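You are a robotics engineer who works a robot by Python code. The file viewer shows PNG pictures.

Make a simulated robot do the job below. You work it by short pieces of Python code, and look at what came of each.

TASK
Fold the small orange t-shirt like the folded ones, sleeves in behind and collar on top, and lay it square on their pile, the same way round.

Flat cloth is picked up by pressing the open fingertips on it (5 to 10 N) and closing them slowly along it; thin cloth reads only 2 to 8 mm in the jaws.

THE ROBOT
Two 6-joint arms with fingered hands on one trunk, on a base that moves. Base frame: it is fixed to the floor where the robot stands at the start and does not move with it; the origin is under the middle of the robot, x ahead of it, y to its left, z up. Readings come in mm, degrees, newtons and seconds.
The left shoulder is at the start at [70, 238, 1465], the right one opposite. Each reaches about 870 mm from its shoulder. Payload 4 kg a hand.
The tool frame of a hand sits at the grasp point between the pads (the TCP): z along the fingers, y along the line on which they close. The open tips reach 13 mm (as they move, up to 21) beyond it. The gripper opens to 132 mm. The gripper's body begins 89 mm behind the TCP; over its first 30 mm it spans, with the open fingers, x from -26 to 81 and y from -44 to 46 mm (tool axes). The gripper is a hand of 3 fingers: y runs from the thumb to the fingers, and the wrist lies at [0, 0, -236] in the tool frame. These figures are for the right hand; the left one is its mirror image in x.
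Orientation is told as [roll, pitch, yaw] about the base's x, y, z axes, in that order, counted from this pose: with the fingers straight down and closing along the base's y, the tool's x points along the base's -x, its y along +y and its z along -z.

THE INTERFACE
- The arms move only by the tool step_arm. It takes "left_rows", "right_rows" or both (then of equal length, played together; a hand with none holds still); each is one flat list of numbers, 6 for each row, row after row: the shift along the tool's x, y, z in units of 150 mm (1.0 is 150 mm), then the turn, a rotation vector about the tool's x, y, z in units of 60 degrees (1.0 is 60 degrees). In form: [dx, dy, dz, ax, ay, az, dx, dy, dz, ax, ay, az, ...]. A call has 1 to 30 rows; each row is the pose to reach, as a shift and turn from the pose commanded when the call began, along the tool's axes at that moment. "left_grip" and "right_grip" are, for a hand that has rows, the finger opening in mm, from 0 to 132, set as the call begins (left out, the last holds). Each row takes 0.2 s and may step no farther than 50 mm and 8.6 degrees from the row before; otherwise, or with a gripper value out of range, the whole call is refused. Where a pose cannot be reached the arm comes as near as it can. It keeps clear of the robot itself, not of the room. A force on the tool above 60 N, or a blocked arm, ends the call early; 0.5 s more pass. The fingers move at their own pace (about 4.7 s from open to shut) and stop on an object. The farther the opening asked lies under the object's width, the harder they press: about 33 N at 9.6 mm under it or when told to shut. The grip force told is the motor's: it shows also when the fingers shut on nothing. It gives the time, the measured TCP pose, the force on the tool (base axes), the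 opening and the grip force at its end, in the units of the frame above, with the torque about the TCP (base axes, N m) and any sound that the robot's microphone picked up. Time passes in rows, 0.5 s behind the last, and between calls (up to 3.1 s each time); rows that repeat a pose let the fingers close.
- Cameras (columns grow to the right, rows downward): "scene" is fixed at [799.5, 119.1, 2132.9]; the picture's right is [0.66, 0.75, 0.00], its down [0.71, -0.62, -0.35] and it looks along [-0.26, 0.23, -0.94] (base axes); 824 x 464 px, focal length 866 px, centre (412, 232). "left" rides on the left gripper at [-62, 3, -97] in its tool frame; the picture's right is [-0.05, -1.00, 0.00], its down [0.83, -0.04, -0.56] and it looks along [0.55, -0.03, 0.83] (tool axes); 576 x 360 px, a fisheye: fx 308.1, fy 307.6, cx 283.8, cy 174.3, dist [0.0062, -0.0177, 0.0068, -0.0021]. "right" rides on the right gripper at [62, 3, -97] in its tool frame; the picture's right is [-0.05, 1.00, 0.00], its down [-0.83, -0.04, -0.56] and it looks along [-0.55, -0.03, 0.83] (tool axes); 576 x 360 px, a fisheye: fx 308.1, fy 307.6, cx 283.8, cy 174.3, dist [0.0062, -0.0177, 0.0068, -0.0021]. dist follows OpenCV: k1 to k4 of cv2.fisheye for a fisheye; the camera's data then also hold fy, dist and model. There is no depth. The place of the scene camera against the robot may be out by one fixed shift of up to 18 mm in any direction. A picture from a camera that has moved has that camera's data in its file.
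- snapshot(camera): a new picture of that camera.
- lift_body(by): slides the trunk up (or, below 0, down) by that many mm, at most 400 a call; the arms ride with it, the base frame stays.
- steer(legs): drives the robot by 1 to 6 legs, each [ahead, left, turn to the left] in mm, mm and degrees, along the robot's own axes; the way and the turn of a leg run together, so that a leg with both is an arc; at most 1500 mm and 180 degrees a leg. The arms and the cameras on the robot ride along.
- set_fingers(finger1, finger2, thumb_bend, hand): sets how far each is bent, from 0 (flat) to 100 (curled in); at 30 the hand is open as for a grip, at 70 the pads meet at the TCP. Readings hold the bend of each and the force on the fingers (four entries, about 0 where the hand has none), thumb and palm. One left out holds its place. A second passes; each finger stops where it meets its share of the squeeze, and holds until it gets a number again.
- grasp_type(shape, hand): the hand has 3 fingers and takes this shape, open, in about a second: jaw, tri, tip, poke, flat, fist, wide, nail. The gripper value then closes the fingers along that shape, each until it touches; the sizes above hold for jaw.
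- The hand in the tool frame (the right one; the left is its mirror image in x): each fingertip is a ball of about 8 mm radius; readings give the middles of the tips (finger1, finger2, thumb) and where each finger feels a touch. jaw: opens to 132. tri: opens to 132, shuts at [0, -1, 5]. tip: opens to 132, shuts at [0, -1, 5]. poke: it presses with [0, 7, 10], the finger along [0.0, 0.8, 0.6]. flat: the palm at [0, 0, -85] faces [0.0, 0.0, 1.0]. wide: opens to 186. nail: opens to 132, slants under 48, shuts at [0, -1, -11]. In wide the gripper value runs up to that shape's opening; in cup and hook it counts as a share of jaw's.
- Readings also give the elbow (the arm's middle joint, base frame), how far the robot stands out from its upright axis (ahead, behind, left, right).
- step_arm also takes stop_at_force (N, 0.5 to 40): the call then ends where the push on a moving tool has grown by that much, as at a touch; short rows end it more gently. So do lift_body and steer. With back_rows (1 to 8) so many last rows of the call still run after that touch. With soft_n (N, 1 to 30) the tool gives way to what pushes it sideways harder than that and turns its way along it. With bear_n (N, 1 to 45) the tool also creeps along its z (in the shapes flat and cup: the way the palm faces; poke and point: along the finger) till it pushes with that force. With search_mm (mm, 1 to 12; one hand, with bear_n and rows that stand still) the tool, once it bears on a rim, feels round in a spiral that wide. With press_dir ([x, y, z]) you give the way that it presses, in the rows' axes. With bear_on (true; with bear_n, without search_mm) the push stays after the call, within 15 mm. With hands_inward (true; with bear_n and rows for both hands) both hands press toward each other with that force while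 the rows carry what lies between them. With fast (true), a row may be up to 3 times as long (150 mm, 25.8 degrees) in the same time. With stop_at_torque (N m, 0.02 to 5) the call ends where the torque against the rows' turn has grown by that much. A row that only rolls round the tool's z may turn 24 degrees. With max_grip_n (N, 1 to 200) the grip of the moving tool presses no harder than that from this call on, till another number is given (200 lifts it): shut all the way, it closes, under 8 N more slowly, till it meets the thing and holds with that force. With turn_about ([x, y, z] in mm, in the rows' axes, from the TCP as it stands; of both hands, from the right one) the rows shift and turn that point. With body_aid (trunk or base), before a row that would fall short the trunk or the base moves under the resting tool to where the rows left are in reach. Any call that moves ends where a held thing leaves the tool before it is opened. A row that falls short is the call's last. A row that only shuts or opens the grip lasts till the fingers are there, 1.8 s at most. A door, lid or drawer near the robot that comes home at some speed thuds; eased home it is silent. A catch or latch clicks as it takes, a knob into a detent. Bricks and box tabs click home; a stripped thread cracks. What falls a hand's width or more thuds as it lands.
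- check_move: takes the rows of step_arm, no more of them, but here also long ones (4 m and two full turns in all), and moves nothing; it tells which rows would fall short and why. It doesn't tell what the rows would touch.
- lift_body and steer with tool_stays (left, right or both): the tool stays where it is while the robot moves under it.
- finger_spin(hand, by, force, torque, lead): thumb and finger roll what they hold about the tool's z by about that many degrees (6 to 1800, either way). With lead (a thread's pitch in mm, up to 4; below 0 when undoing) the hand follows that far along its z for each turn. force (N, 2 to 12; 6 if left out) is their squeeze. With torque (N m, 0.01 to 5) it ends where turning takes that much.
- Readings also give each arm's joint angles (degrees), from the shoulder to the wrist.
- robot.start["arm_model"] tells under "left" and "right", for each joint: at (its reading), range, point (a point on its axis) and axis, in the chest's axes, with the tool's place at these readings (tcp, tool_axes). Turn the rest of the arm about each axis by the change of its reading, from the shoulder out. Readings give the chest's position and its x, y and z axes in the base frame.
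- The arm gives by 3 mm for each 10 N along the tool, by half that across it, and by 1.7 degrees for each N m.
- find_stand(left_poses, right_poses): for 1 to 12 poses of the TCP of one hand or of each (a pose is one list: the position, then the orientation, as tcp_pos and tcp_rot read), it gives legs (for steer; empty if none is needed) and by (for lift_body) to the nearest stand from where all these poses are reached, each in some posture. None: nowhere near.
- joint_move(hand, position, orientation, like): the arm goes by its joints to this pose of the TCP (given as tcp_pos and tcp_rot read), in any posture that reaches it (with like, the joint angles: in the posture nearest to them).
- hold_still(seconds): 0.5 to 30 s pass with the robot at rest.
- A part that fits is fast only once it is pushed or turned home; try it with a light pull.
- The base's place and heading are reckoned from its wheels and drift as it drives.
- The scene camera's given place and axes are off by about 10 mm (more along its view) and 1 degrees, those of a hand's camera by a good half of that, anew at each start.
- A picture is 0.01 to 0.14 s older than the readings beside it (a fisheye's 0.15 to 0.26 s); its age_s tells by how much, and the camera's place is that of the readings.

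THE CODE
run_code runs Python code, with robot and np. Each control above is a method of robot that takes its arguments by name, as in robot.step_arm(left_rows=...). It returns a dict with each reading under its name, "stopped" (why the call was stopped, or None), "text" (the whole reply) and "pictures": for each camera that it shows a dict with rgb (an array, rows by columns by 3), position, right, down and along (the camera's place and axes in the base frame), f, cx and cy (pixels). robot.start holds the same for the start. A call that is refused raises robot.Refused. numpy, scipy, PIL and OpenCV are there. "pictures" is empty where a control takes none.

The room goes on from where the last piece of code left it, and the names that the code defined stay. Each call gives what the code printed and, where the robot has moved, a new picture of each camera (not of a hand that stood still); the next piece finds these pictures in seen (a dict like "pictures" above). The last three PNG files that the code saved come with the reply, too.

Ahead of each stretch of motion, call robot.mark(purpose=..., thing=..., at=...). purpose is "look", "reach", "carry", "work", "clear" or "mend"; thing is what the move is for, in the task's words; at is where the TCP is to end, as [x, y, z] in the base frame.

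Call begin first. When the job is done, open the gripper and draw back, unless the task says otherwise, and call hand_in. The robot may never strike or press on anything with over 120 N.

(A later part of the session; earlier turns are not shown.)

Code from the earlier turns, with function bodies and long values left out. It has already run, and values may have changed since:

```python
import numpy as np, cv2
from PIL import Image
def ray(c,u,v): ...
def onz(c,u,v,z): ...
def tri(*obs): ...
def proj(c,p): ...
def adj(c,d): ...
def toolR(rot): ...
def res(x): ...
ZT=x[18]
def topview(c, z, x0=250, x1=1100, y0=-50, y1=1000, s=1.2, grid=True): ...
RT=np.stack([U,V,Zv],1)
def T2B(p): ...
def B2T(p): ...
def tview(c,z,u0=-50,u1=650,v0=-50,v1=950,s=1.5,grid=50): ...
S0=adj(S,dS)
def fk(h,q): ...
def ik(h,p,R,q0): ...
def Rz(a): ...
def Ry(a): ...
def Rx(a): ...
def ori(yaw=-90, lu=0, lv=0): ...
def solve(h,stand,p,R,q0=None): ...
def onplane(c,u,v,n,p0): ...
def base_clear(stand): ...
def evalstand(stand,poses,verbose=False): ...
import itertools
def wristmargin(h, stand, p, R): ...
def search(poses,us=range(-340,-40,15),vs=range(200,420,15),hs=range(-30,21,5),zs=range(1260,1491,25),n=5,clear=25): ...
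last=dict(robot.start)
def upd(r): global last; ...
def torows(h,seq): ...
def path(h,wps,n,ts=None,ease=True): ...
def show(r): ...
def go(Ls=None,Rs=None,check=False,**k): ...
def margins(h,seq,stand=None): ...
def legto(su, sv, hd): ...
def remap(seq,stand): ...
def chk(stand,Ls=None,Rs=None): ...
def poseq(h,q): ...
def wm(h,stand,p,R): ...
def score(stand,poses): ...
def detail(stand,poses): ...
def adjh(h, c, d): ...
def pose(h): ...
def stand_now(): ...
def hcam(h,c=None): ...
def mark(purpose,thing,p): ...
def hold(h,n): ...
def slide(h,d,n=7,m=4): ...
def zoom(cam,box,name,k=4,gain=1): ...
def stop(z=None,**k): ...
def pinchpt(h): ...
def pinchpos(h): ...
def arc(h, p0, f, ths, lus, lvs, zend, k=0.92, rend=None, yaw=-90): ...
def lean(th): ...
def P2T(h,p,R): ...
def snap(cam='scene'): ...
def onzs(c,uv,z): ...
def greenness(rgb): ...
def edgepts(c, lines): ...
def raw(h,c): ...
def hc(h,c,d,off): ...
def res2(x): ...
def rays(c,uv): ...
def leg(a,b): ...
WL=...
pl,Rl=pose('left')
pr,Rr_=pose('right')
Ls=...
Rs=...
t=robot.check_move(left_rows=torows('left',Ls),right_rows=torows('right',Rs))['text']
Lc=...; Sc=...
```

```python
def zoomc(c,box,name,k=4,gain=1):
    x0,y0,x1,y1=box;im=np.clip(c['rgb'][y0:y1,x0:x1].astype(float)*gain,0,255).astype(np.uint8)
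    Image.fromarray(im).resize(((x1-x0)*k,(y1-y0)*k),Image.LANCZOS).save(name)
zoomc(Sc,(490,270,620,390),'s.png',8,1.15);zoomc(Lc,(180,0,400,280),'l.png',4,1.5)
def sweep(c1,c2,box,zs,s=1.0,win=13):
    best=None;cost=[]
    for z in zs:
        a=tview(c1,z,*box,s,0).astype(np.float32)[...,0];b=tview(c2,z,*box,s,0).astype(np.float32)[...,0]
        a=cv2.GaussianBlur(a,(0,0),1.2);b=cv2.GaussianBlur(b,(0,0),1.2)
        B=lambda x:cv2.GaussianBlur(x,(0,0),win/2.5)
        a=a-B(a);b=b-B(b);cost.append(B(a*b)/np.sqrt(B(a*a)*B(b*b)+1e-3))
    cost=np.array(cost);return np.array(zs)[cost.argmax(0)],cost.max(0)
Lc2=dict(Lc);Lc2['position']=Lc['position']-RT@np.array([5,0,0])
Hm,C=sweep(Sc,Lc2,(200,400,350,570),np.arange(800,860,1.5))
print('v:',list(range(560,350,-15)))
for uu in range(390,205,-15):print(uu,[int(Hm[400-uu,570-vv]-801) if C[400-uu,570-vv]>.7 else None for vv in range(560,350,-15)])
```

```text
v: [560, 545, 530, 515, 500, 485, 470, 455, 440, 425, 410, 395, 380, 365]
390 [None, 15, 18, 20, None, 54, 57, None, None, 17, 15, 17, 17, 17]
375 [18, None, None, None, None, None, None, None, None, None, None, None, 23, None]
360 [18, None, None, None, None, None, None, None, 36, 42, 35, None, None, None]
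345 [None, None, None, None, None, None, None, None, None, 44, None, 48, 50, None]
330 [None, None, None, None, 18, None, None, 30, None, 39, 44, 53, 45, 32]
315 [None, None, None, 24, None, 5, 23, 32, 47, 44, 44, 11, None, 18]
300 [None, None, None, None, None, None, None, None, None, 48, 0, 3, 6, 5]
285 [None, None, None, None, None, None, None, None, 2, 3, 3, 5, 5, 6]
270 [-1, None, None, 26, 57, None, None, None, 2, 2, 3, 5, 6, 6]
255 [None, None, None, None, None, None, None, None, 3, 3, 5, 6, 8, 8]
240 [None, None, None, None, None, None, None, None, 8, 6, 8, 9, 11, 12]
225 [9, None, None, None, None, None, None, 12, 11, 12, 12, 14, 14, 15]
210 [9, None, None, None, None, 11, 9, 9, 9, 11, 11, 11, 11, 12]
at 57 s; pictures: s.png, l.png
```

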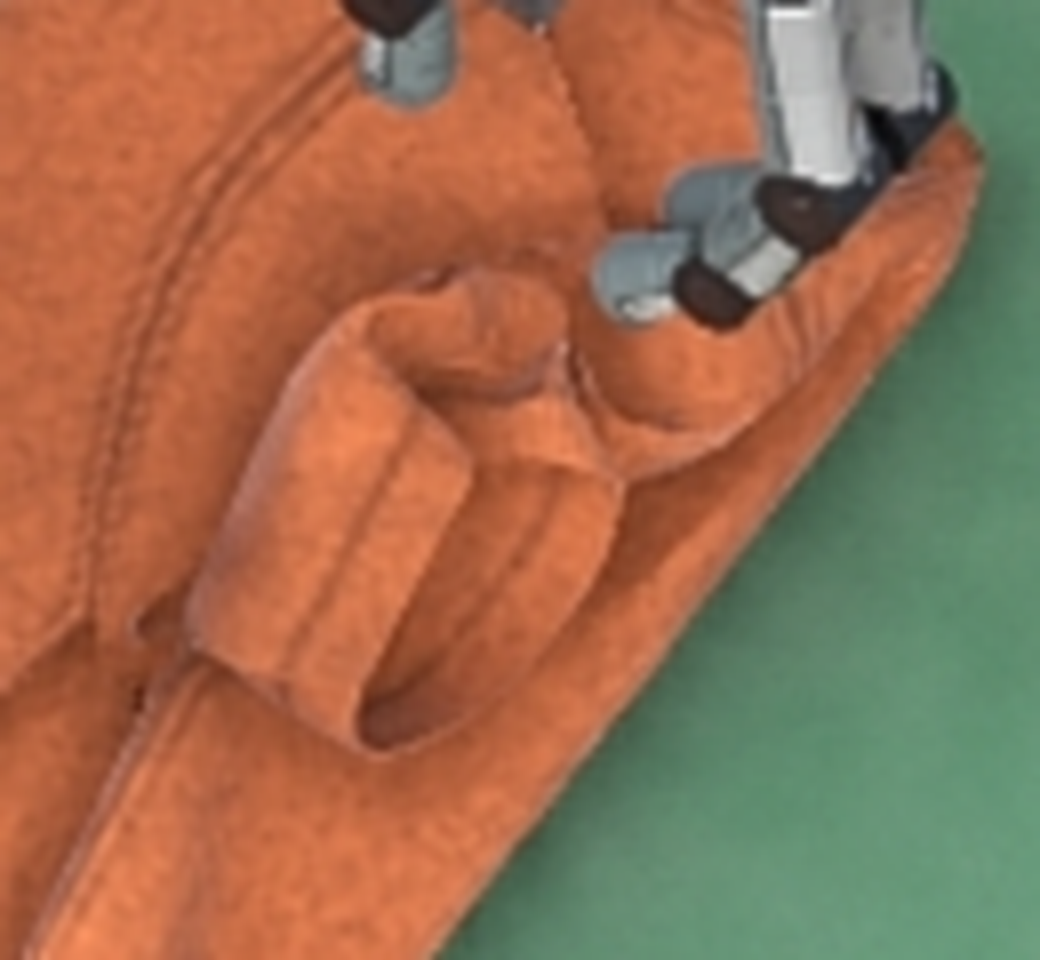

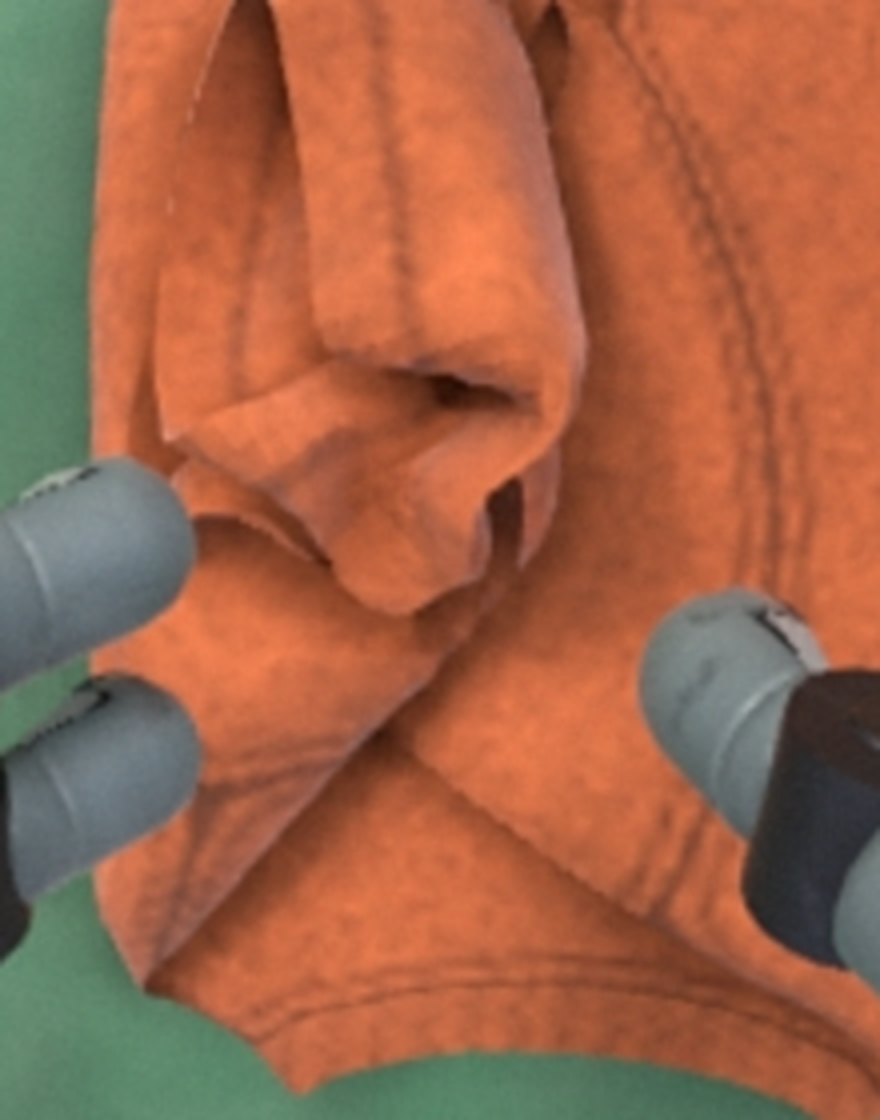

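```python
def wall_clear(stand):
    su,sv,hd=stand[:3];M=Rz(hd)
    b=max((M@np.array([x_,y_,0]))[1] for x_ in(-180,180) for y_ in(-180,180))+60
    s_=(M@np.array([70,238,0]))[1]+80
    return 900-sv-max(b,s_)
def bestlean(h,stand,p,lus,lvs,cap=9):
    best=(-99,None)
    for lu in lus:
        for lv in lvs:
            m=min(wm(h,stand,p,ori(-90,lu,lv))[0],cap)-0.04*(abs(lu)+abs(lv))
            if m>best[0]:best=(m,(lu,lv))
    return best
def search2(spec,us,vs,hs,zs,n=6):
    out=[]
    for su,sv,hd in itertools.product(us,vs,hs):
        if base_clear((su,sv,hd))<30 or wall_clear((su,sv,hd))<25:continue
        for cz in zs:
            stnd=(su,sv,hd,cz);ms=[]
            for h,p,lus,lvs in spec:
                b=bestlean(h,stnd,p,lus,lvs);ms.append(b)
                if b[0]<-6:break
            out.append((round(float(min(m[0] for m in ms)),1),stnd,[m[1] for m in ms]))
    out.sort(key=lambda o:-o[0]);return out[:n]
G=[('left',[378,95,822],[0,6,12],[0,-4]),('right',[248,95,820],[0,-7,-14],[0,-6,-12])]
for o in search2(G,range(-200,-20,20),range(380,580,20),range(-60,-24,5),range(1180,1420,40)):print('G',o)
RL=[('left',[372,500,835],[0,-10,10],[0,15,30]),('right',[242,500,835],[0,-10,10],[-10,-20,-30,-40])]
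for o in search2(RL,range(-320,-100,20),range(480,600,15),range(-20,6,4),range(1140,1420,40)):print('release',o)
T1=[('left',[368,325,830],[0,6,12],[0,-10,-20]),('right',[238,325,830],[0,-7,-14],[-10,-20,-30])]
for o in search2(T1,range(-300,-60,20),range(480,600,15),range(-40,-9,5),range(1140,1420,40)):print('pickup',o)
```

```text
G (-1.0, (-60, 540, -45, 1220), [(6, 0), (-14, -12)])
G (-1.6, (-200, 460, -55, 1180), [(0, 0), (0, 0)])
G (-1.6, (-140, 380, -55, 1380), [(0, 0), (0, 0)])
G (-1.7, (-200, 380, -50, 1300), [(0, 0), (0, 0)])
G (-1.7, (-180, 380, -45, 1380), [(0, 0), (0, 0)])
G (-1.7, (-180, 520, -55, 1180), [(0, 0), (0, 0)])
release (5.9, (-320, 555, -8, 1220), [(-10, 30), (10, -40)])
release (5.8, (-320, 555, -4, 1180), [(-10, 30), (0, -40)])
release (5.7, (-300, 555, -4, 1220), [(-10, 30), (10, -40)])
release (5.4, (-300, 525, 0, 1220), [(-10, 30), (10, -40)])
release (5.2, (-300, 540, -4, 1260), [(-10, 30), (10, -40)])
release (5.0, (-320, 555, -8, 1180), [(-10, 30), (10, -40)])
pickup (-1.1, (-220, 570, -25, 1260), [(0, 0), (0, -30)])
pickup (-1.2, (-240, 570, -25, 1220), [(0, 0), (0, -30)])
pickup (-1.5, (-180, 540, -20, 1340), [(0, 0), (-14, -30)])
pickup (-1.5, (-180, 570, -15, 1220), [(0, 0), (-14, -30)])
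pickup (-1.6, (-240, 540, -20, 1220), [(0, 0), (0, -30)])
pickup (-1.6, (-220, 480, -10, 1260), [(0, 0), (0, -30)])
at 57 s; pictures: none, as the robot has not moved
```

```python
def wmv(h,ST,p,R):
    su,sv,hd,cz=ST.T;sg=1 if h=='left' else -1;c,s_=np.cos(np.radians(hd)),np.sin(np.radians(hd))
    q=np.array(p,float)-236*R[:,2];du,dv=q[0]-su,q[1]-sv
    wx=c*du+s_*dv-70;wy=sg*(-s_*du+c*dv)-238;wz=q[2]-cz
    zx=c*R[0,2]+s_*R[1,2];zy=sg*(-s_*R[0,2]+c*R[1,2]);zz=R[2,2]
    a=322.1;b=316.9;d=np.sqrt(wx**2+wy**2+wz**2)
    q4=np.arccos(np.clip((d*d-a*a-b*b)/(2*a*b),-1,1))+.188
    fx=30+b*np.sin(q4-.0948);fz=320.7+b*np.cos(q4-.0948)
    ab=np.arcsin(np.clip(wy/fz,-1,1));p1=np.arctan2(wx,-wz)-np.arctan2(fx,fz*np.cos(ab))
    f0,f1,f2=np.sin(q4),np.cos(q4)*np.sin(ab),-np.cos(q4)*np.cos(ab)
    wp=np.degrees(np.arccos(np.clip((f0*np.cos(p1)-f2*np.sin(p1))*zx+f1*zy+(f0*np.sin(p1)+f2*np.cos(p1))*zz,-1,1)))
    p1=np.degrees(p1);al=np.interp(p1,[-40,15,25,35,45,55,65,75],[9.3,9.3,11.3,14.3,17.3,19.3,21.3,22.5])
    return np.minimum.reduce([(a+b-d-5)/3,(np.degrees(ab)+al)*2,115-wp,(fz-np.abs(wy))/5,144-np.degrees(q4)])
def grid(us,vs,hs,zs,bc=30,wc=25):
    g=[(a,b,c) for a in us for b in vs for c in hs if wall_clear((a,b,c))>=wc and base_clear((a,b,c))>=bc]
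    return np.array([(a,b,c,z) for a,b,c in g for z in zs],float)
def search3(spec,ST,n=6,cap=7,pen=.08):
    tot=np.full(len(ST),99.);arg=[];sm=np.zeros(len(ST))
    for h,p,lus,lvs in spec:
        opts=[(a,b) for a in lus for b in lvs]
        m=np.array([np.minimum(wmv(h,ST,p,ori(-90,a,b)),cap)-pen*np.hypot(a,b) for a,b in opts])
        tot=np.minimum(tot,m.max(0));sm+=m.max(0);arg.append([opts[i] for i in m.argmax(0)])
    for i in np.argsort(-(tot+.1*sm))[:n]:print('  ',round(tot[i],1),ST[i],[a[i] for a in arg],base_clear(ST[i]),round(wall_clear(ST[i])))
    return tot
GR=grid(range(-340,0,12),range(360,600,12),range(-75,11,3),range(1120,1440,20));print(len(GR))
G=[('left',[378,95,822],[0,6,12,18],[0,-4]),('right',[248,95,820],[0,-7,-14,-20],[0,-6,-12])]
print('G');tG=search3(G,GR)
print('release');tR=search3(RL,GR)
T1=[('left',[368,325,830],[0,6,12,18],[0,-10,-20]),('right',[238,325,830],[0,-7,-14,-20],[-10,-20,-30,-40])]
print('pickup');tT=search3(T1,GR)
```

```text
228048
G
   -0.4 [ -88.  552.  -45. 1160.] [(0, 0), (-20, -12)] 44 33
   -0.6 [ -76.  540.  -45. 1180.] [(6, 0), (-20, -12)] 44 45
   -0.8 [-112.  528.  -42. 1160.] [(0, 0), (-20, -12)] 85 58
   -1.5 [ -76.  552.  -45. 1200.] [(0, 0), (-20, -12)] 36 33
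   -1.6 [ -88.  552.  -45. 1180.] [(0, 0), (-20, -12)] 44 33
   -1.4 [ -64.  516.  -42. 1200.] [(12, 0), (-20, -12)] 61 70
release
   3.7 [-328.  552.   -9. 1200.] [(-10, 15), (10, -40)] 143 44
   3.7 [-340.  576.  -12. 1160.] [(-10, 15), (10, -40)] 137 26
   3.7 [-340.  576.  -12. 1140.] [(-10, 15), (10, -40)] 137 26
   3.7 [-328.  564.   -9. 1180.] [(-10, 15), (10, -40)] 134 32
   3.7 [-328.  576.  -12. 1180.] [(-10, 15), (10, -40)] 128 26
   3.7 [-328.  576.  -12. 1200.] [(-10, 15), (10, -40)] 128 26
pickup
   3.0 [-232.  564.  -27. 1240.] [(0, 0), (0, -40)] 126 34
   2.0 [-244.  564.  -27. 1220.] [(0, 0), (0, -40)] 131 34
   2.0 [-268.  564.  -30. 1200.] [(0, 0), (0, -40)] 148 30
   1.9 [-280.  564.  -30. 1140.] [(0, 0), (0, -40)] 154 30
   1.9 [-244.  564.  -30. 1260.] [(0, 0), (0, -40)] 136 30
   1.7 [-256.  552.  -27. 1220.] [(0, 0), (0, -40)] 147 46
at 57 s; pictures: none, as the robot has not moved
```

```python
from scipy.optimize import minimize
def rel_move(p,R,a,b):
    M=Rz(b[2]-a[2]);return M@(np.array(p,float)-[a[0],a[1],a[3]])+[b[0],b[1],b[3]],M@R
def wrist(p,R):return np.array(p,float)-236*R[:,2]
def m1(h,stand,p,R):return float(wmv(h,np.array([stand],float),p,R)[0])
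def unpack(x):
    Gs=(x[0],x[1],x[2],x[3]);Rs_=(x[4],x[5],x[6],x[3])
    gL=([385,95,820],ori(180,x[7],-1));gR=([243,95,819],ori(0,x[8],-9))
    sk=Rz(x[9])@np.array([69,0,0]);c=np.array([312,x[10],x[11]])
    uL=(c+sk,ori(180,x[12],x[13]));uR=(c-sk,ori(0,x[14],x[15]))
    dLp=rel_move(*uL,Gs,Rs_);dRp=rel_move(*uR,Gs,Rs_)
    rL=([374,503,835],ori(180,x[16],x[17]));rR=([238,503,835],ori(0,x[18],x[19]))
    return Gs,Rs_,gL,gR,uL,uR,dLp,dRp,rL,rR
def cost(x,verbose=False):
    Gs,Rs_,gL,gR,uL,uR,dLp,dRp,rL,rR=unpack(x)
    ms=np.array([m1('left',Gs,*gL),m1('right',Gs,*gR),m1('left',Gs,*uL),m1('right',Gs,*uR),m1('left',Rs_,*rL),m1('right',Rs_,*rR)])
    c2=(dLp[0]+dRp[0])/2;sk2=np.degrees(np.arctan2(*(dLp[0]-dRp[0])[[1,0]]))
    def bc(s):
        out=[]
        for lu_,lv_ in[(62,62),(20,62),(20,846),(62,846)]:
            p=np.abs((Rz(-s[2])@np.array([lu_-s[0],lv_-s[1],0]))[:2])-180;out.append(np.linalg.norm(np.maximum(p,0))+min(p.max(),0)-60)
        return min(out)
    pos=lambda a:np.maximum(a,0)
    c=(pos(5-ms)**2).sum()+sum(pos(35-bc(s))**2+pos(32-wall_clear(s))**2 for s in(Gs,Rs_))*.1
    c+=(c2[0]-308)**2*.02+pos(c2[1]-435)**2*.05+pos(370-c2[1])**2*.01+(sk2**2+x[9]**2)*.01+pos(950-x[11])**2*.02+pos(200-x[10])**2*.02
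    c+=.012*(x[7]**2+x[8]**2)+.001*(x[12:20]**2).sum()+.003*x[19]**2
    if verbose:print(ms.round(1),np.round(Gs),np.round(Rs_),'after drive',c2.round(),round(sk2),[round(bc(s)) for s in(Gs,Rs_)],[round(wall_clear(s)) for s in(Gs,Rs_)])
    return c
x0=np.array([-88,552,-45,1180,-328,560,-10,0,-20,-15,200,950,-20,20,-30,-20,-10,15,10,-40.])
sc=np.array([20,20,3,20,20,20,3,5,5,5,20,20,5,5,5,5,5,5,5,5.])
o=minimize(lambda y:cost(x0+y*sc),np.zeros(20),method='Powell',options=dict(maxiter=30));o=minimize(lambda y:cost(x0+y*sc),o.x,method='BFGS');XH=x0+o.x*sc
print(XH.round(1),cost(XH,True))
```

```text
[-1.7  4.   4.9  4.9  5.   3.3] [-174.  555.  -44. 1118.] [-311.  512.  -14. 1118.] after drive [294. 438. 985.] 46 [104, 172] [31, 94]
[-173.9  554.8  -44.2 1117.9 -310.6  512.2  -14.1  -25.6    5.    16.   187.   985.4  -22.6   34.5  -50.   -24.2    0.5   -2.    29.4  -60.2] 108.14566761294302
at 57 s; pictures: none, as the robot has not moved
```

```python
def handsep(a,b):
    # least gap between the two hands, as chains of spheres along their axes
    ds=[(20,25),(60,35),(110,46),(170,45),(236,55)]
    return min(np.linalg.norm((np.array(a[0])-d1*a[1][:,2])-(np.array(b[0])-d2*b[1][:,2]))-r1-r2 for d1,r1 in ds for d2,r2 in ds)
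def cost2(x,verbose=False):
    Gs,Rs_,gL,gR,uL,uR,dLp,dRp,rL,rR=unpack(x);sp=np.array([handsep(gL,gR),handsep(uL,uR),handsep(rL,rR)])
    if verbose:print('sep',sp.round())
    return cost(x,verbose)+(np.maximum(30-sp,0)**2).sum()*.1
lo=np.array([-250,400,-60,1120,-420,400,-25,-12,-26,-25,170,930,-40,-10,-45,-40,-25,0,-20,-45.]);hi=np.array([0,600,-25,1350,-150,600,0,15,0,5,260,1000,20,40,10,10,15,40,20,0.])
rng=np.random.default_rng(0);best=[]
for k in range(4):
    y0=np.clip(x0+(rng.normal(size=20)*sc if k else 0),lo,hi)
    o=minimize(lambda y:cost2(y*sc),y0/sc,method='SLSQP',bounds=list(zip(lo/sc,hi/sc)),options=dict(maxiter=120));best.append((o.fun,o.x*sc))
best.sort(key=lambda b:b[0])
for c,x in best[:3]:print(round(c,1),x.round());cost2(x,True)
```

```text
150.0 [-118.  555.  -45. 1150. -288.  580.  -16.  -12.  -26.   -5.  170.  939.    0.   32.  -45.  -30.    1.    3.   20.  -45.]
sep [74. 97. 51.]
[-1.7  2.8  4.9  2.5  8.9  1.3] [-118.  555.  -45. 1150.] [-288.  580.  -16. 1150.] after drive [274. 448. 939.] 23 [64, 106] [30, 30]
150.0 [-118.  555.  -44. 1147. -289.  580.  -16.  -12.  -26.   -5.  170.  939.   12.   34.  -45.  -31.    2.    0.   20.  -45.]
sep [ 74. 103.  50.]
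[-1.7  3.   4.9  2.4  6.5  1.3] [-118.  555.  -44. 1147.] [-289.  580.  -16. 1147.] after drive [272. 446. 939.] 23 [64, 107] [30, 31]
150.0 [-117.  556.  -45. 1152. -289.  580.  -16.  -12.  -26.   -5.  170.  940.    1.   32.  -45.  -31.   -5.    7.   20.  -45.]
sep [74. 98. 48.]
[-1.7  2.7  4.9  2.6  9.9  1.3] [-117.  556.  -45. 1152.] [-289.  580.  -16. 1152.] after drive [273. 447. 940.] 23 [63, 106] [30, 30]
at 57 s; pictures: none, as the robot has not moved
```

```python
def cam_in_chest(c,stand):
    M=Rz(-stand[2])@RT.T;c=dict(c);c['position']=Rz(-stand[2])@(B2T(c['position'])-[stand[0],stand[1],stand[3]])
    for k in('right','down','along'):c[k]=M@c[k]
    return c
ca=cam_in_chest(S0,(-239.6,272,-4,1425.2));cb=cam_in_chest(S0,(-77.4,382.3,-13.8,1425.2));cc=cam_in_chest(S0,(-77.4,382.3,-13.8,1365.3))
print('label',tri((ca,143,102),(cb,296,124),(cc,300,143)),'corner',tri((ca,112,137),(cb,262,150),(cc,266,171)))
def unpack(x):
    Gs=(x[0],x[1],x[2],x[3]);Rs_=(x[4],x[5],x[6],x[3])
    gL=([385,95,820],ori(180,x[7],6));gR=([243,95,819],ori(0,x[8],-10))
    sk=Rz(x[9])@np.array([69,0,0]);c=np.array([312,x[10],x[11]])
    uL=(c+sk,ori(180,x[12],x[13]));uR=(c-sk,ori(0,x[14],x[15]))
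    dLp=rel_move(*uL,Gs,Rs_);dRp=rel_move(*uR,Gs,Rs_)
    rL=([374,500,835],ori(180,x[16],x[17]));rR=([238,500,835],ori(0,x[18],x[19]))
    return Gs,Rs_,gL,gR,uL,uR,dLp,dRp,rL,rR
best=[];lo[12]=-30;lo[19]=-48
for k in range(4):
    y0=np.clip(x0+(rng.normal(size=20)*sc if k else 0),lo,hi)
    o=minimize(lambda y:cost2(y*sc),y0/sc,method='SLSQP',bounds=list(zip(lo/sc,hi/sc)),options=dict(maxiter=150));best.append((o.fun,o.x*sc))
best.sort(key=lambda b:b[0])
for c,x in best[:2]:print(round(c,1),x.round());cost2(x,True)
XH=best[0][1];Gs,Rs_,gL,gR,uL,uR,dLp,dRp,rL,rR=unpack(XH)
mid=lambda h,st:(Rz(st[2])@np.array([560,200 if h=='left' else -200,0])+[st[0],st[1],st[3]-330],ori(st[2]-90))
for st,A,B in[(Gs,[gL,uL],[gR,uR]),(Rs_,[dLp,rL],[dRp,rR])]:print(chk(st,[mid('left',st)]+A,[mid('right',st)]+B)['text'].split('fingertips')[0])
```

```text
label (array([  87.2,  -64.9, -162.2]), [3.6, 4.1, 2.4]) corner (array([  85.6, -114.7, -177.5]), [1.8, 2.2, 2.8])
67.1 [-153.  554.  -44. 1154. -297.  582.  -18.  -12.   -7.  -10.  174.  946.   -6.   24.  -45.  -31.   -0.    0.   20.  -48.]
sep [30. 88. 52.]
[1.1 3.1 4.9 4.1 8.3 3.1] [-153.  554.  -44. 1154.] [-297.  582.  -18. 1154.] after drive [287. 441. 946.] 16 [90, 113] [31, 31]
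67.2 [-152.  555.  -44. 1155. -296.  582.  -18.  -12.   -7.  -10.  174.  947.   -3.   26.  -45.  -30.    1.    0.   20.  -48.]
sep [29. 92. 53.]
[1.  3.2 5.1 4.1 7.3 3.2] [-152.  555.  -44. 1155.] [-296.  582.  -18. 1155.] after drive [287. 441. 947.] 16 [90, 113] [31, 31]
left hand would fall short: row 1, 2, 3 (row 1: joint 5 at its end (1 is at the shoulder); short by 129.0 mm and 15.0 degrees; another posture of the arm reaches the last pose; with body_aid the robot looks for a place from which the rows are in reach)
right hand would fall short: row 1, 2 (row 1: joint 5 at its end (1 is at the shoulder); short by 73.0 mm and 8.0 degrees; another posture of the arm reaches the last pose; with body_aid the robot looks for a place from which the rows are in reach)
left 
left hand would fall short: row 1, 2 (row 1: joint 5 at its end (1 is at the shoulder); short by 129.0 mm and 15.0 degrees; another posture of the arm reaches the last pose; with body_aid the robot looks for a place from which the rows are in reach)
right hand would fall short: row 1, 2, 3 (row 1: joint 5 at its end (1 is at the shoulder); short by 73.0 mm and 8.0 degrees; another posture of the arm reaches the last pose; with body_aid the robot looks for a place from which the rows are in reach)
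left
at 57 s; pictures: scene
```

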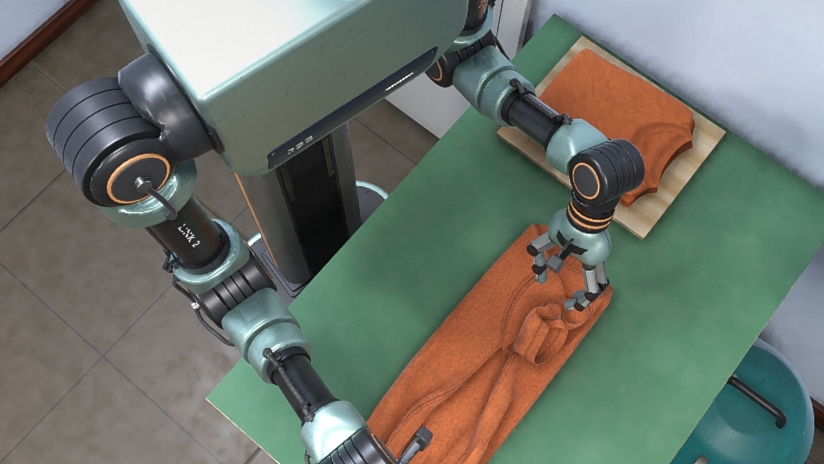

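```python
mid=lambda h,st:(Rz(st[2])@np.array([520,230 if h=='left' else -230,0])+[st[0],st[1],st[3]-480],ori(st[2]-90))
def chk2(st,A,B):
    t=chk(st,[mid('left',st)]+A if A else None,[mid('right',st)]+B if B else None)['text'];print('\n'.join(l for l in t.split('\n') if 'fingertips' not in l))
for st,A,B in[(Gs,[gL,uL],[gR,uR]),(Rs_,[dLp,rL],[dRp,rR])]:
    chk2(st,A,B)
    for h,Q in(('left',A),('right',B)):
        for p,R in Q:
            q,e,m,el=solve(h,st,p,R);print('   ',h,q.round(),round(e,1),el.round())
```

```text
left hand would fall short: row 3 (row 3: the arm would meet the robot's body; short by 108.0 mm and 15.0 degrees; another posture of the arm reaches the last pose; with body_aid the robot looks for a place from which the rows are in reach)
    left [ 64. -21.   0.  29. -16. -84. -29.] 0.0 [ 190.  401. 1053.]
    left [  48.  -15.    0.   84.   -1. -110.  -39.] 0.0 [184. 444. 971.]
    right [  45.  -16.    0.   66.    1. -112. -123.] 0.0 [-33. 231. 958.]
    right [  32.  -11.    0.   99.   45. -111. -117.] 0.0 [-83. 246. 905.]
right hand would fall short: row 3 (row 3: the arm would meet the robot's body; short by 118.0 mm and 67.0 degrees; another posture of the arm reaches the last pose; with body_aid the robot looks for a place from which the rows are in reach)
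    left [  48.  -15.    0.   84.   -1. -110.  -39.] 0.0 [ 55. 629. 971.]
    left [  59.  -11.    0.   46.   -6. -105.  -64.] 0.0 [  94.  640. 1018.]
    right [  32.  -11.    0.   99.   45. -111. -117.] 0.0 [-100.  335.  905.]
    right [  53.  -17.    0.   39.   39. -109.  -75.] 0.0 [-24. 344. 995.]
at 57 s; pictures: scene
```

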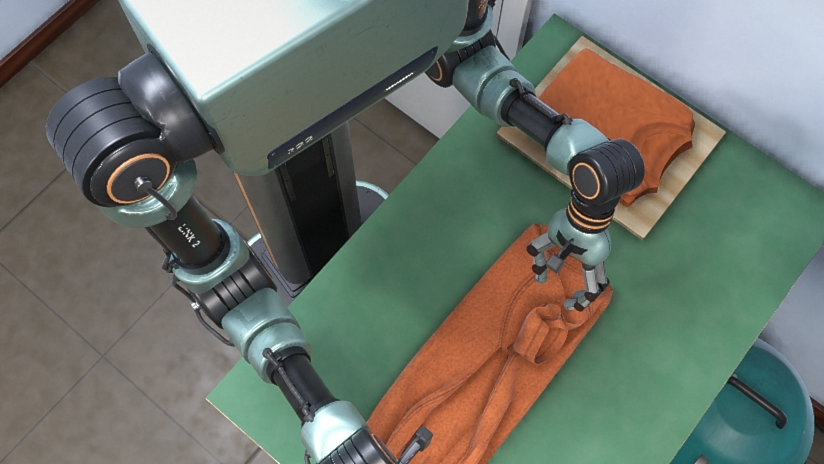

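```python
def unpack(x):
    Gs=(x[0],x[1],x[2],x[3]);Rs_=(x[4],x[5],x[6],x[3]+x[20])
    gL=([385,95,820],ori(180,x[7],x[22]));gR=([243,95,819],ori(0,x[8],-10))
    sk=Rz(x[9])@np.array([69,0,0]);c=np.array([312,x[10],x[11]])
    uL=(c+sk,ori(180,x[12],x[13]));uR=(c-sk,ori(0,x[14],x[15]))
    dLp=rel_move(*uL,Gs,Rs_);dRp=rel_move(*uR,Gs,Rs_)
    rL=([374,500,835],ori(180,x[16],x[17]));rR=([238,500,835],ori(0,x[18],x[19]))
    return Gs,Rs_,gL,gR,uL,uR,dLp,dRp,rL,rR
def bc(s):
    out=[]
    for lu_,lv_ in[(62,62),(20,62),(20,846),(62,846)]:
        p=np.abs((Rz(-s[2])@np.array([lu_-s[0],lv_-s[1],0]))[:2])-180;out.append(np.linalg.norm(np.maximum(p,0))+min(p.max(),0)-60)
    return min(out)
pos=lambda a:np.maximum(a,0)
def cost3(x,verbose=False):
    Gs,Rs_,gL,gR,uL,uR,dLp,dRp,rL,rR=unpack(x);R3=Rs_[:3]+(x[21],)
    ms=np.array([m1('left',Gs,*gL),m1('right',Gs,*gR),m1('left',Gs,*uL),m1('right',Gs,*uR),m1('left',R3,*rL),m1('right',R3,*rR)])
    c2=(dLp[0]+dRp[0])/2;sk2=np.degrees(np.arctan2(*(dLp[0]-dRp[0])[[1,0]]));sp=np.array([handsep(gL,gR),handsep(uL,uR),handsep(rL,rR)])
    c=(pos(6-ms)**2).sum()+sum(pos(35-bc(s))**2+pos(35-wall_clear(s))**2 for s in(Gs,Rs_))*.1+(pos(35-sp)**2).sum()*.1
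    c+=(c2[0]-308)**2*.02+pos(c2[1]-435)**2*.05+pos(370-c2[1])**2*.01+(sk2**2+x[9]**2)*.02+(c2[2]-955)**2*.02+pos(195-x[10])**2*.02
    c+=.01*(x[7]**2+x[8]**2)+.001*(x[12:20]**2).sum()+.003*x[19]**2+.05*x[22]**2
    if verbose:print(ms.round(1),np.round(Gs),np.round(R3),'after drive',c2.round(),round(sk2),sp.round(),[round(bc(s)) for s in(Gs,Rs_)],[round(wall_clear(s)) for s in(Gs,Rs_)])
    return c
x0b=np.r_[XH,80,1200,5];x0b[11]=870;sc2=np.r_[sc,20,20,3]
lo2=np.r_[lo,0,1150,0];hi2=np.r_[hi,120,1400,9];lo2[11]=850;lo2[3]=1160
best=[]
for k in range(4):
    y0=np.clip(x0b+(rng.normal(size=23)*sc2 if k else 0),lo2,hi2)
    o=minimize(lambda y:cost3(y*sc2),y0/sc2,method='SLSQP',bounds=list(zip(lo2/sc2,hi2/sc2)),options=dict(maxiter=150));best.append((o.fun,o.x*sc2))
best.sort(key=lambda b:b[0])
for c,x in best[:2]:print(round(c,1),x.round());cost3(x,True)
# the same fold from the table's short end, left hand on the near corner
SE=np.array([(312,v_,90,z) for v_ in range(-620,-255,10) for z in range(1120,1440,20)],float)
def s3(spec):
    tot=np.full(len(SE),99.);arg=[]
    for h,p,lus,lvs in spec:
        opts=[(a,b) for a in lus for b in lvs];m=np.array([np.minimum(wmv(h,SE,p,ori(-90,a,b)),12)-.08*np.hypot(a,b) for a,b in opts]);tot=np.minimum(tot,m.max(0));arg.append([opts[i] for i in m.argmax(0)])
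    for i in np.argsort(-tot)[:3]:print('  ',round(tot[i],1),SE[i],[a[i] for a in arg])
s3([('left',[243,95,820],[0,-7,-14],[0,-8])]);s3([('left',[240,500,835],[0,-10,-20],[0,-10,-20,-30,-40])])
```

```text
51.9 [ -81.  551.  -44. 1161. -218.  575.  -16.    9.  -26.  -14.  181.  850.   16.   23.  -41.  -32.    4.    4.   20.  -48.  105. 1350.    9.]
[4.  5.6 5.9 5.9 6.  3. ] [ -81.  551.  -44. 1161.] [-218.  575.  -16. 1350.] after drive [305. 440. 955.] 15 [104. 101.  62.] [42, 85] [35, 34]
60.8 [-160.  552.  -43. 1160. -281.  579.  -18.  -11.   -7.  -12.  179.  850.    0.   -0.  -34.  -38.    0.    0.   20.  -48.  105. 1219.    9.]
[1.8 4.2 6.2 5.9 8.8 3.1] [-160.  552.  -43. 1160.] [-281.  579.  -18. 1219.] after drive [305. 441. 955.] 13 [40. 92. 52.] [98, 107] [34, 35]
   10.7 [ 312. -590.   90. 1120.] [(-14, -8)]
   10.7 [ 312. -580.   90. 1160.] [(-14, -8)]
   10.7 [ 312. -580.   90. 1140.] [(-14, -8)]
   9.1 [ 312. -260.   90. 1140.] [(-20, -30)]
   9.1 [ 312. -260.   90. 1160.] [(-20, -30)]
   9.1 [ 312. -260.   90. 1120.] [(-20, -30)]
at 57 s; pictures: none, as the robot has not moved
```

```python
XH=best[0][1].copy()
OFF=np.array([0.5,11.5,0]);a=np.array(stand_now()[:3]);b=np.array([-85,549,-44.])
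print(a,[round(bc(a+(b-a)*s)) for s in np.linspace(0,1,7)],[round(wall_clear(a+(b-a)*s)) for s in np.linspace(0,1,7)],leg(a,b))
# the arc that the leg really follows
def arcpts(a,lg,n=9):
    out=[]
    for s in np.linspace(0,1,n):
        t=np.radians(lg[2])*s
        d=np.array(lg[:2])*s if abs(t)<1e-6 else np.array([[np.sin(t),-(1-np.cos(t))],[1-np.cos(t),np.sin(t)]])/t@(np.array(lg[:2])*s)
        p=Rz(a[2])[:2,:2]@d;out.append((a[0]+p[0],a[1]+p[1],a[2]+lg[2]*s))
    return out
A=arcpts(a,leg(a,b));print([round(bc(s)) for s in A],[round(wall_clear(s)) for s in A])
if min(bc(s) for s in A)>25:
    mark('mend','bunched far sleeve of the t-shirt',[300,403,917])
    r=upd(robot.steer(legs=[leg(a,b)]));show(r)
    Lc,Rc,Sc=snap('left'),snap('right'),snap();V4={'left':Lc,'right':Rc,'scene':Sc}
    A=tview(Lc,ZT+2,-50,450,250,750,1.6,grid=25);B=tview(Rc,ZT+2,-50,450,-50,250,1.6,grid=25)
    Image.fromarray(np.hstack([np.clip(A*1.3,0,255).astype(np.uint8),B])).save('top2.png')
```

```text
[-81.41857625 382.32824177 -13.8       ] [43, 60, 79, 102, 110, 78, 47] [223, 201, 165, 130, 97, 66, 36] [-84.66157597305096, 145.8670714619771, -30.2]
[43, 55, 69, 85, 105, 124, 99, 73, 47] [223, 211, 183, 156, 130, 105, 81, 58, 36]
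t 59.7 stopped None stand [ -87.   549.8  -43.7 1365.3]
left [299.1 406.3 917.3] [   8.4  -20.2 -122.8] F [-0.6, 0.9, -0.6] w 40.6 gf 0.1 ff [0.0, 0.0, 0.0, 0.0, 0.0, 0.1] q [-13.6, -0.9, 0.0, 125.6, 17.3, -99.0, 17.0]
right [126.6  86.5 909.1] [  10.2    6.  -119. ] F [0.0, -0.2, 0.0] w 41.0 gf 0.0 ff [0.0, 0.0, 0.0, 0.0, 0.0, 0.0] q [6.5, -3.5, 0.0, 105.5, 5.0, -103.4, -12.7]
at 60 s; pictures: scene, right, left, top2.png
```

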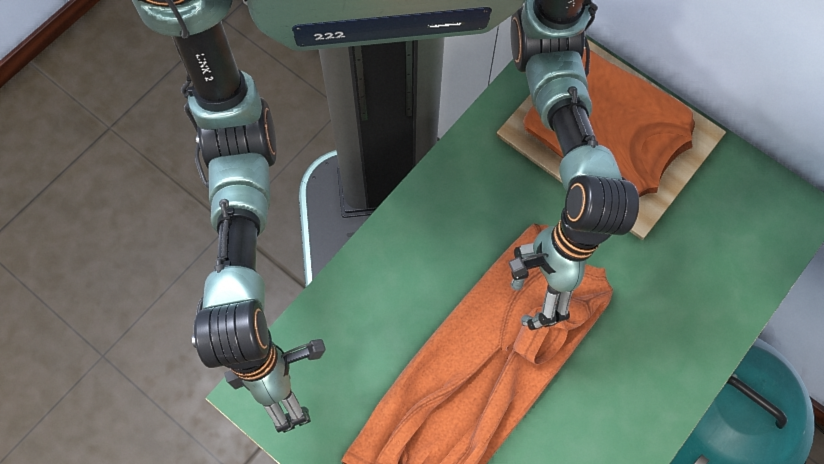

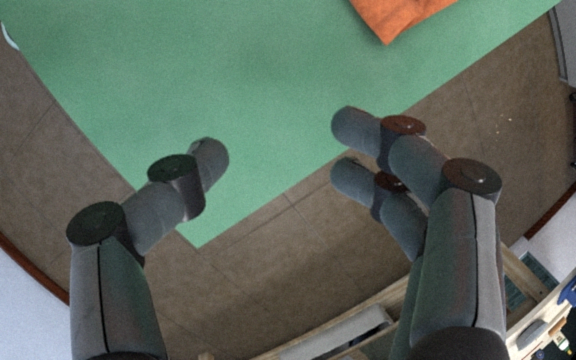

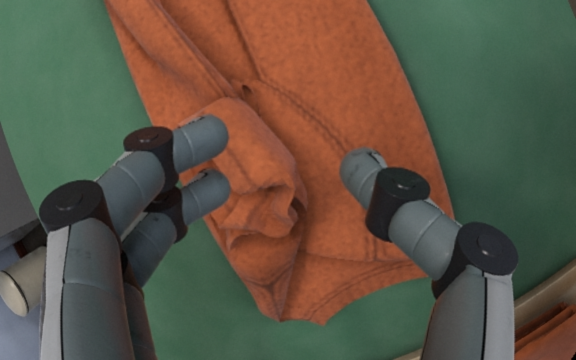

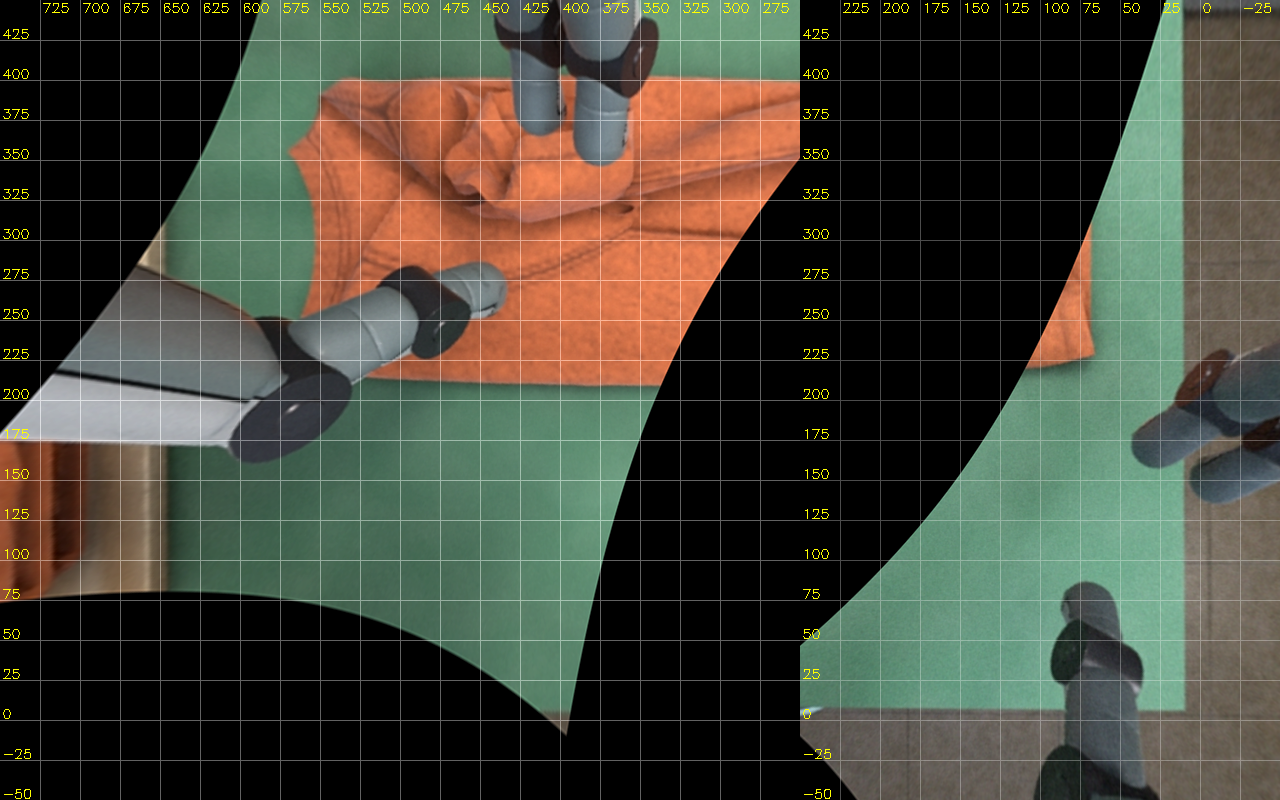

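```python
OFF=np.array([5,18,0.])
Ls=path('left',[([350,394,890],ori(-95,12,4)),([366,392,862],ori(-90,18,0)),([362,392,846],ori(-90,18,0))],10,ts=[.55,.82,1])
print([round(m1('left',stand_now(),*x),1) for x in Ls])
t=robot.check_move(left_rows=torows('left',Ls))['text'];print(t)
if 'every row' in t:
    mark('mend','bunched far sleeve of the t-shirt',[356,392,840])
    go(Ls);zoom('left',(130,20,430,300),'l.png',3,1.5)
```

```text
[13.4, 10.3, 7.2, 4.4, 2.1, 1.3, 1.9, 2.6, 3.9, 4.7]
every row is in reach
left fingertips at the last pose, as now bent (base frame): [[747.0, 497.0, 833.0], [744.0, 521.0, 832.0], [692.0, 501.0, 851.0]]
t 62.1 stopped None stand [ -91.5  543.4  -43.7 1365.3]
left [361.8 391.6 845.8] [-18.1  -0.1 -90.1] F [-0.5, 0.2, 0.4] w 40.6 gf 0.1 ff [0.0, 0.0, 0.1, 0.0, 0.0, 0.1] q [12.1, 2.5, 0.0, 85.6, 15.7, -110.4, 46.8]
right [122.   80.2 909.1] [  10.2    6.  -119. ] F [0.3, 0.1, 0.2] w 41.0 gf 0.1 ff [0.0, 0.2, 0.0, 0.0, 0.0, 0.0] q [6.4, -3.5, 0.0, 105.6, 5.0, -103.5, -12.7]
at 62 s; pictures: scene, left, l.png
```

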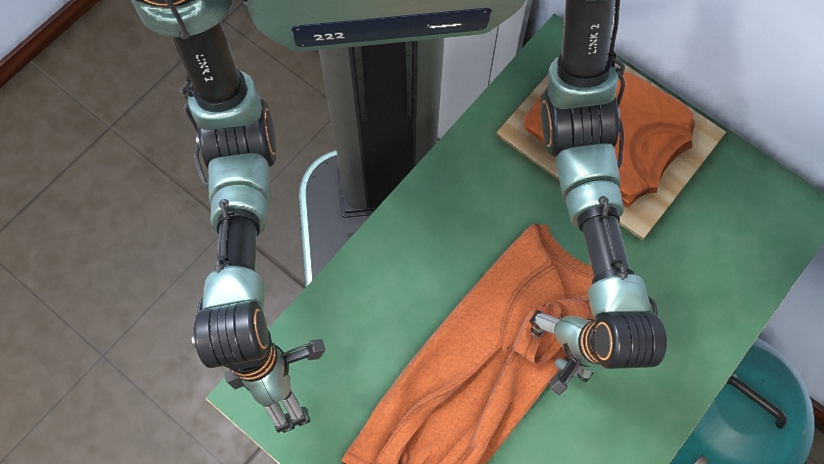

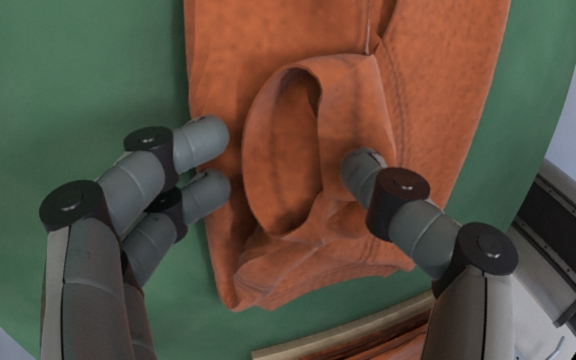

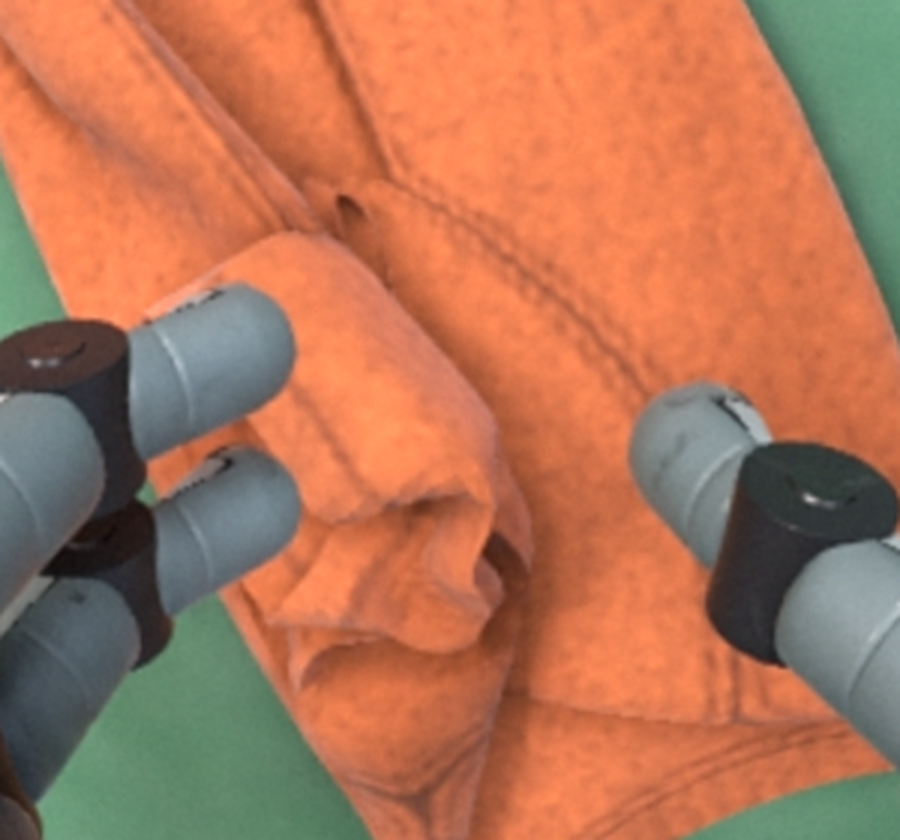

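```python
p,R=pose('left')
Ls=path('left',[(p+[-2,0,-5],ori(-90,15,0)),(p+[-5,0,-9],ori(-90,12,0))],7,ease=False);Ls+=[Ls[-1]]*2
go(Ls,left_grip=0);print(pinchpos('left'),last['left_fingertips'])
```

```text
t 64.4 stopped None stand [ -91.5  543.4  -43.7 1365.3]
left [356.7 391.8 837. ] [-12.1  -0.1 -90.1] F [-0.1, 0.2, 0.2] w 0.0 gf 32.8 ff [0.1, 0.0, 0.0, 0.0, 0.0, 0.0] q [8.3, -0.6, 0.0, 90.1, 8.2, -106.9, 45.7]
right [122.1  80.  909.2] [  10.2    5.9 -119. ] F [0.0, 0.0, 0.1] w 41.0 gf 0.1 ff [0.0, 0.0, 0.0, 0.0, 0.0, 0.1] q [6.5, -3.5, 0.0, 105.6, 5.0, -103.5, -12.7]
[356.38213459 391.59615278 832.53221615] [[-12.5, 3.9, 5.3], [11.8, 3.0, 4.8], [-0.1, -2.1, 3.8]]
at 64 s; pictures: scene, left
```

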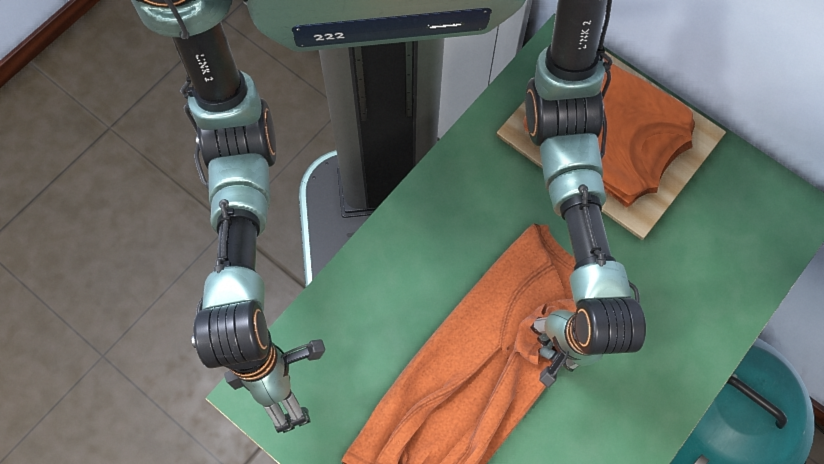

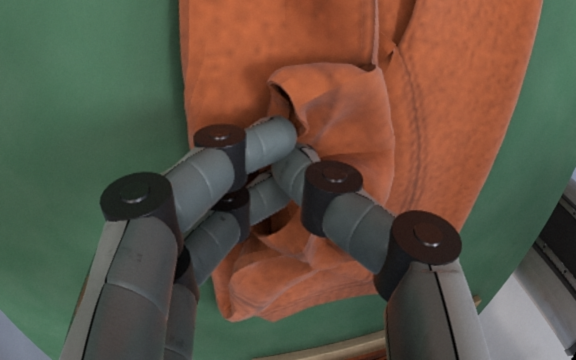

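```python
Lc,Sc=snap('left'),snap();zoomc(Lc,(190,40,420,300),'l.png',4,1.5);zoomc(Sc,(490,280,610,400),'s.png',8,1.15)
```

```text
at 67 s; pictures: l.png, s.png
```

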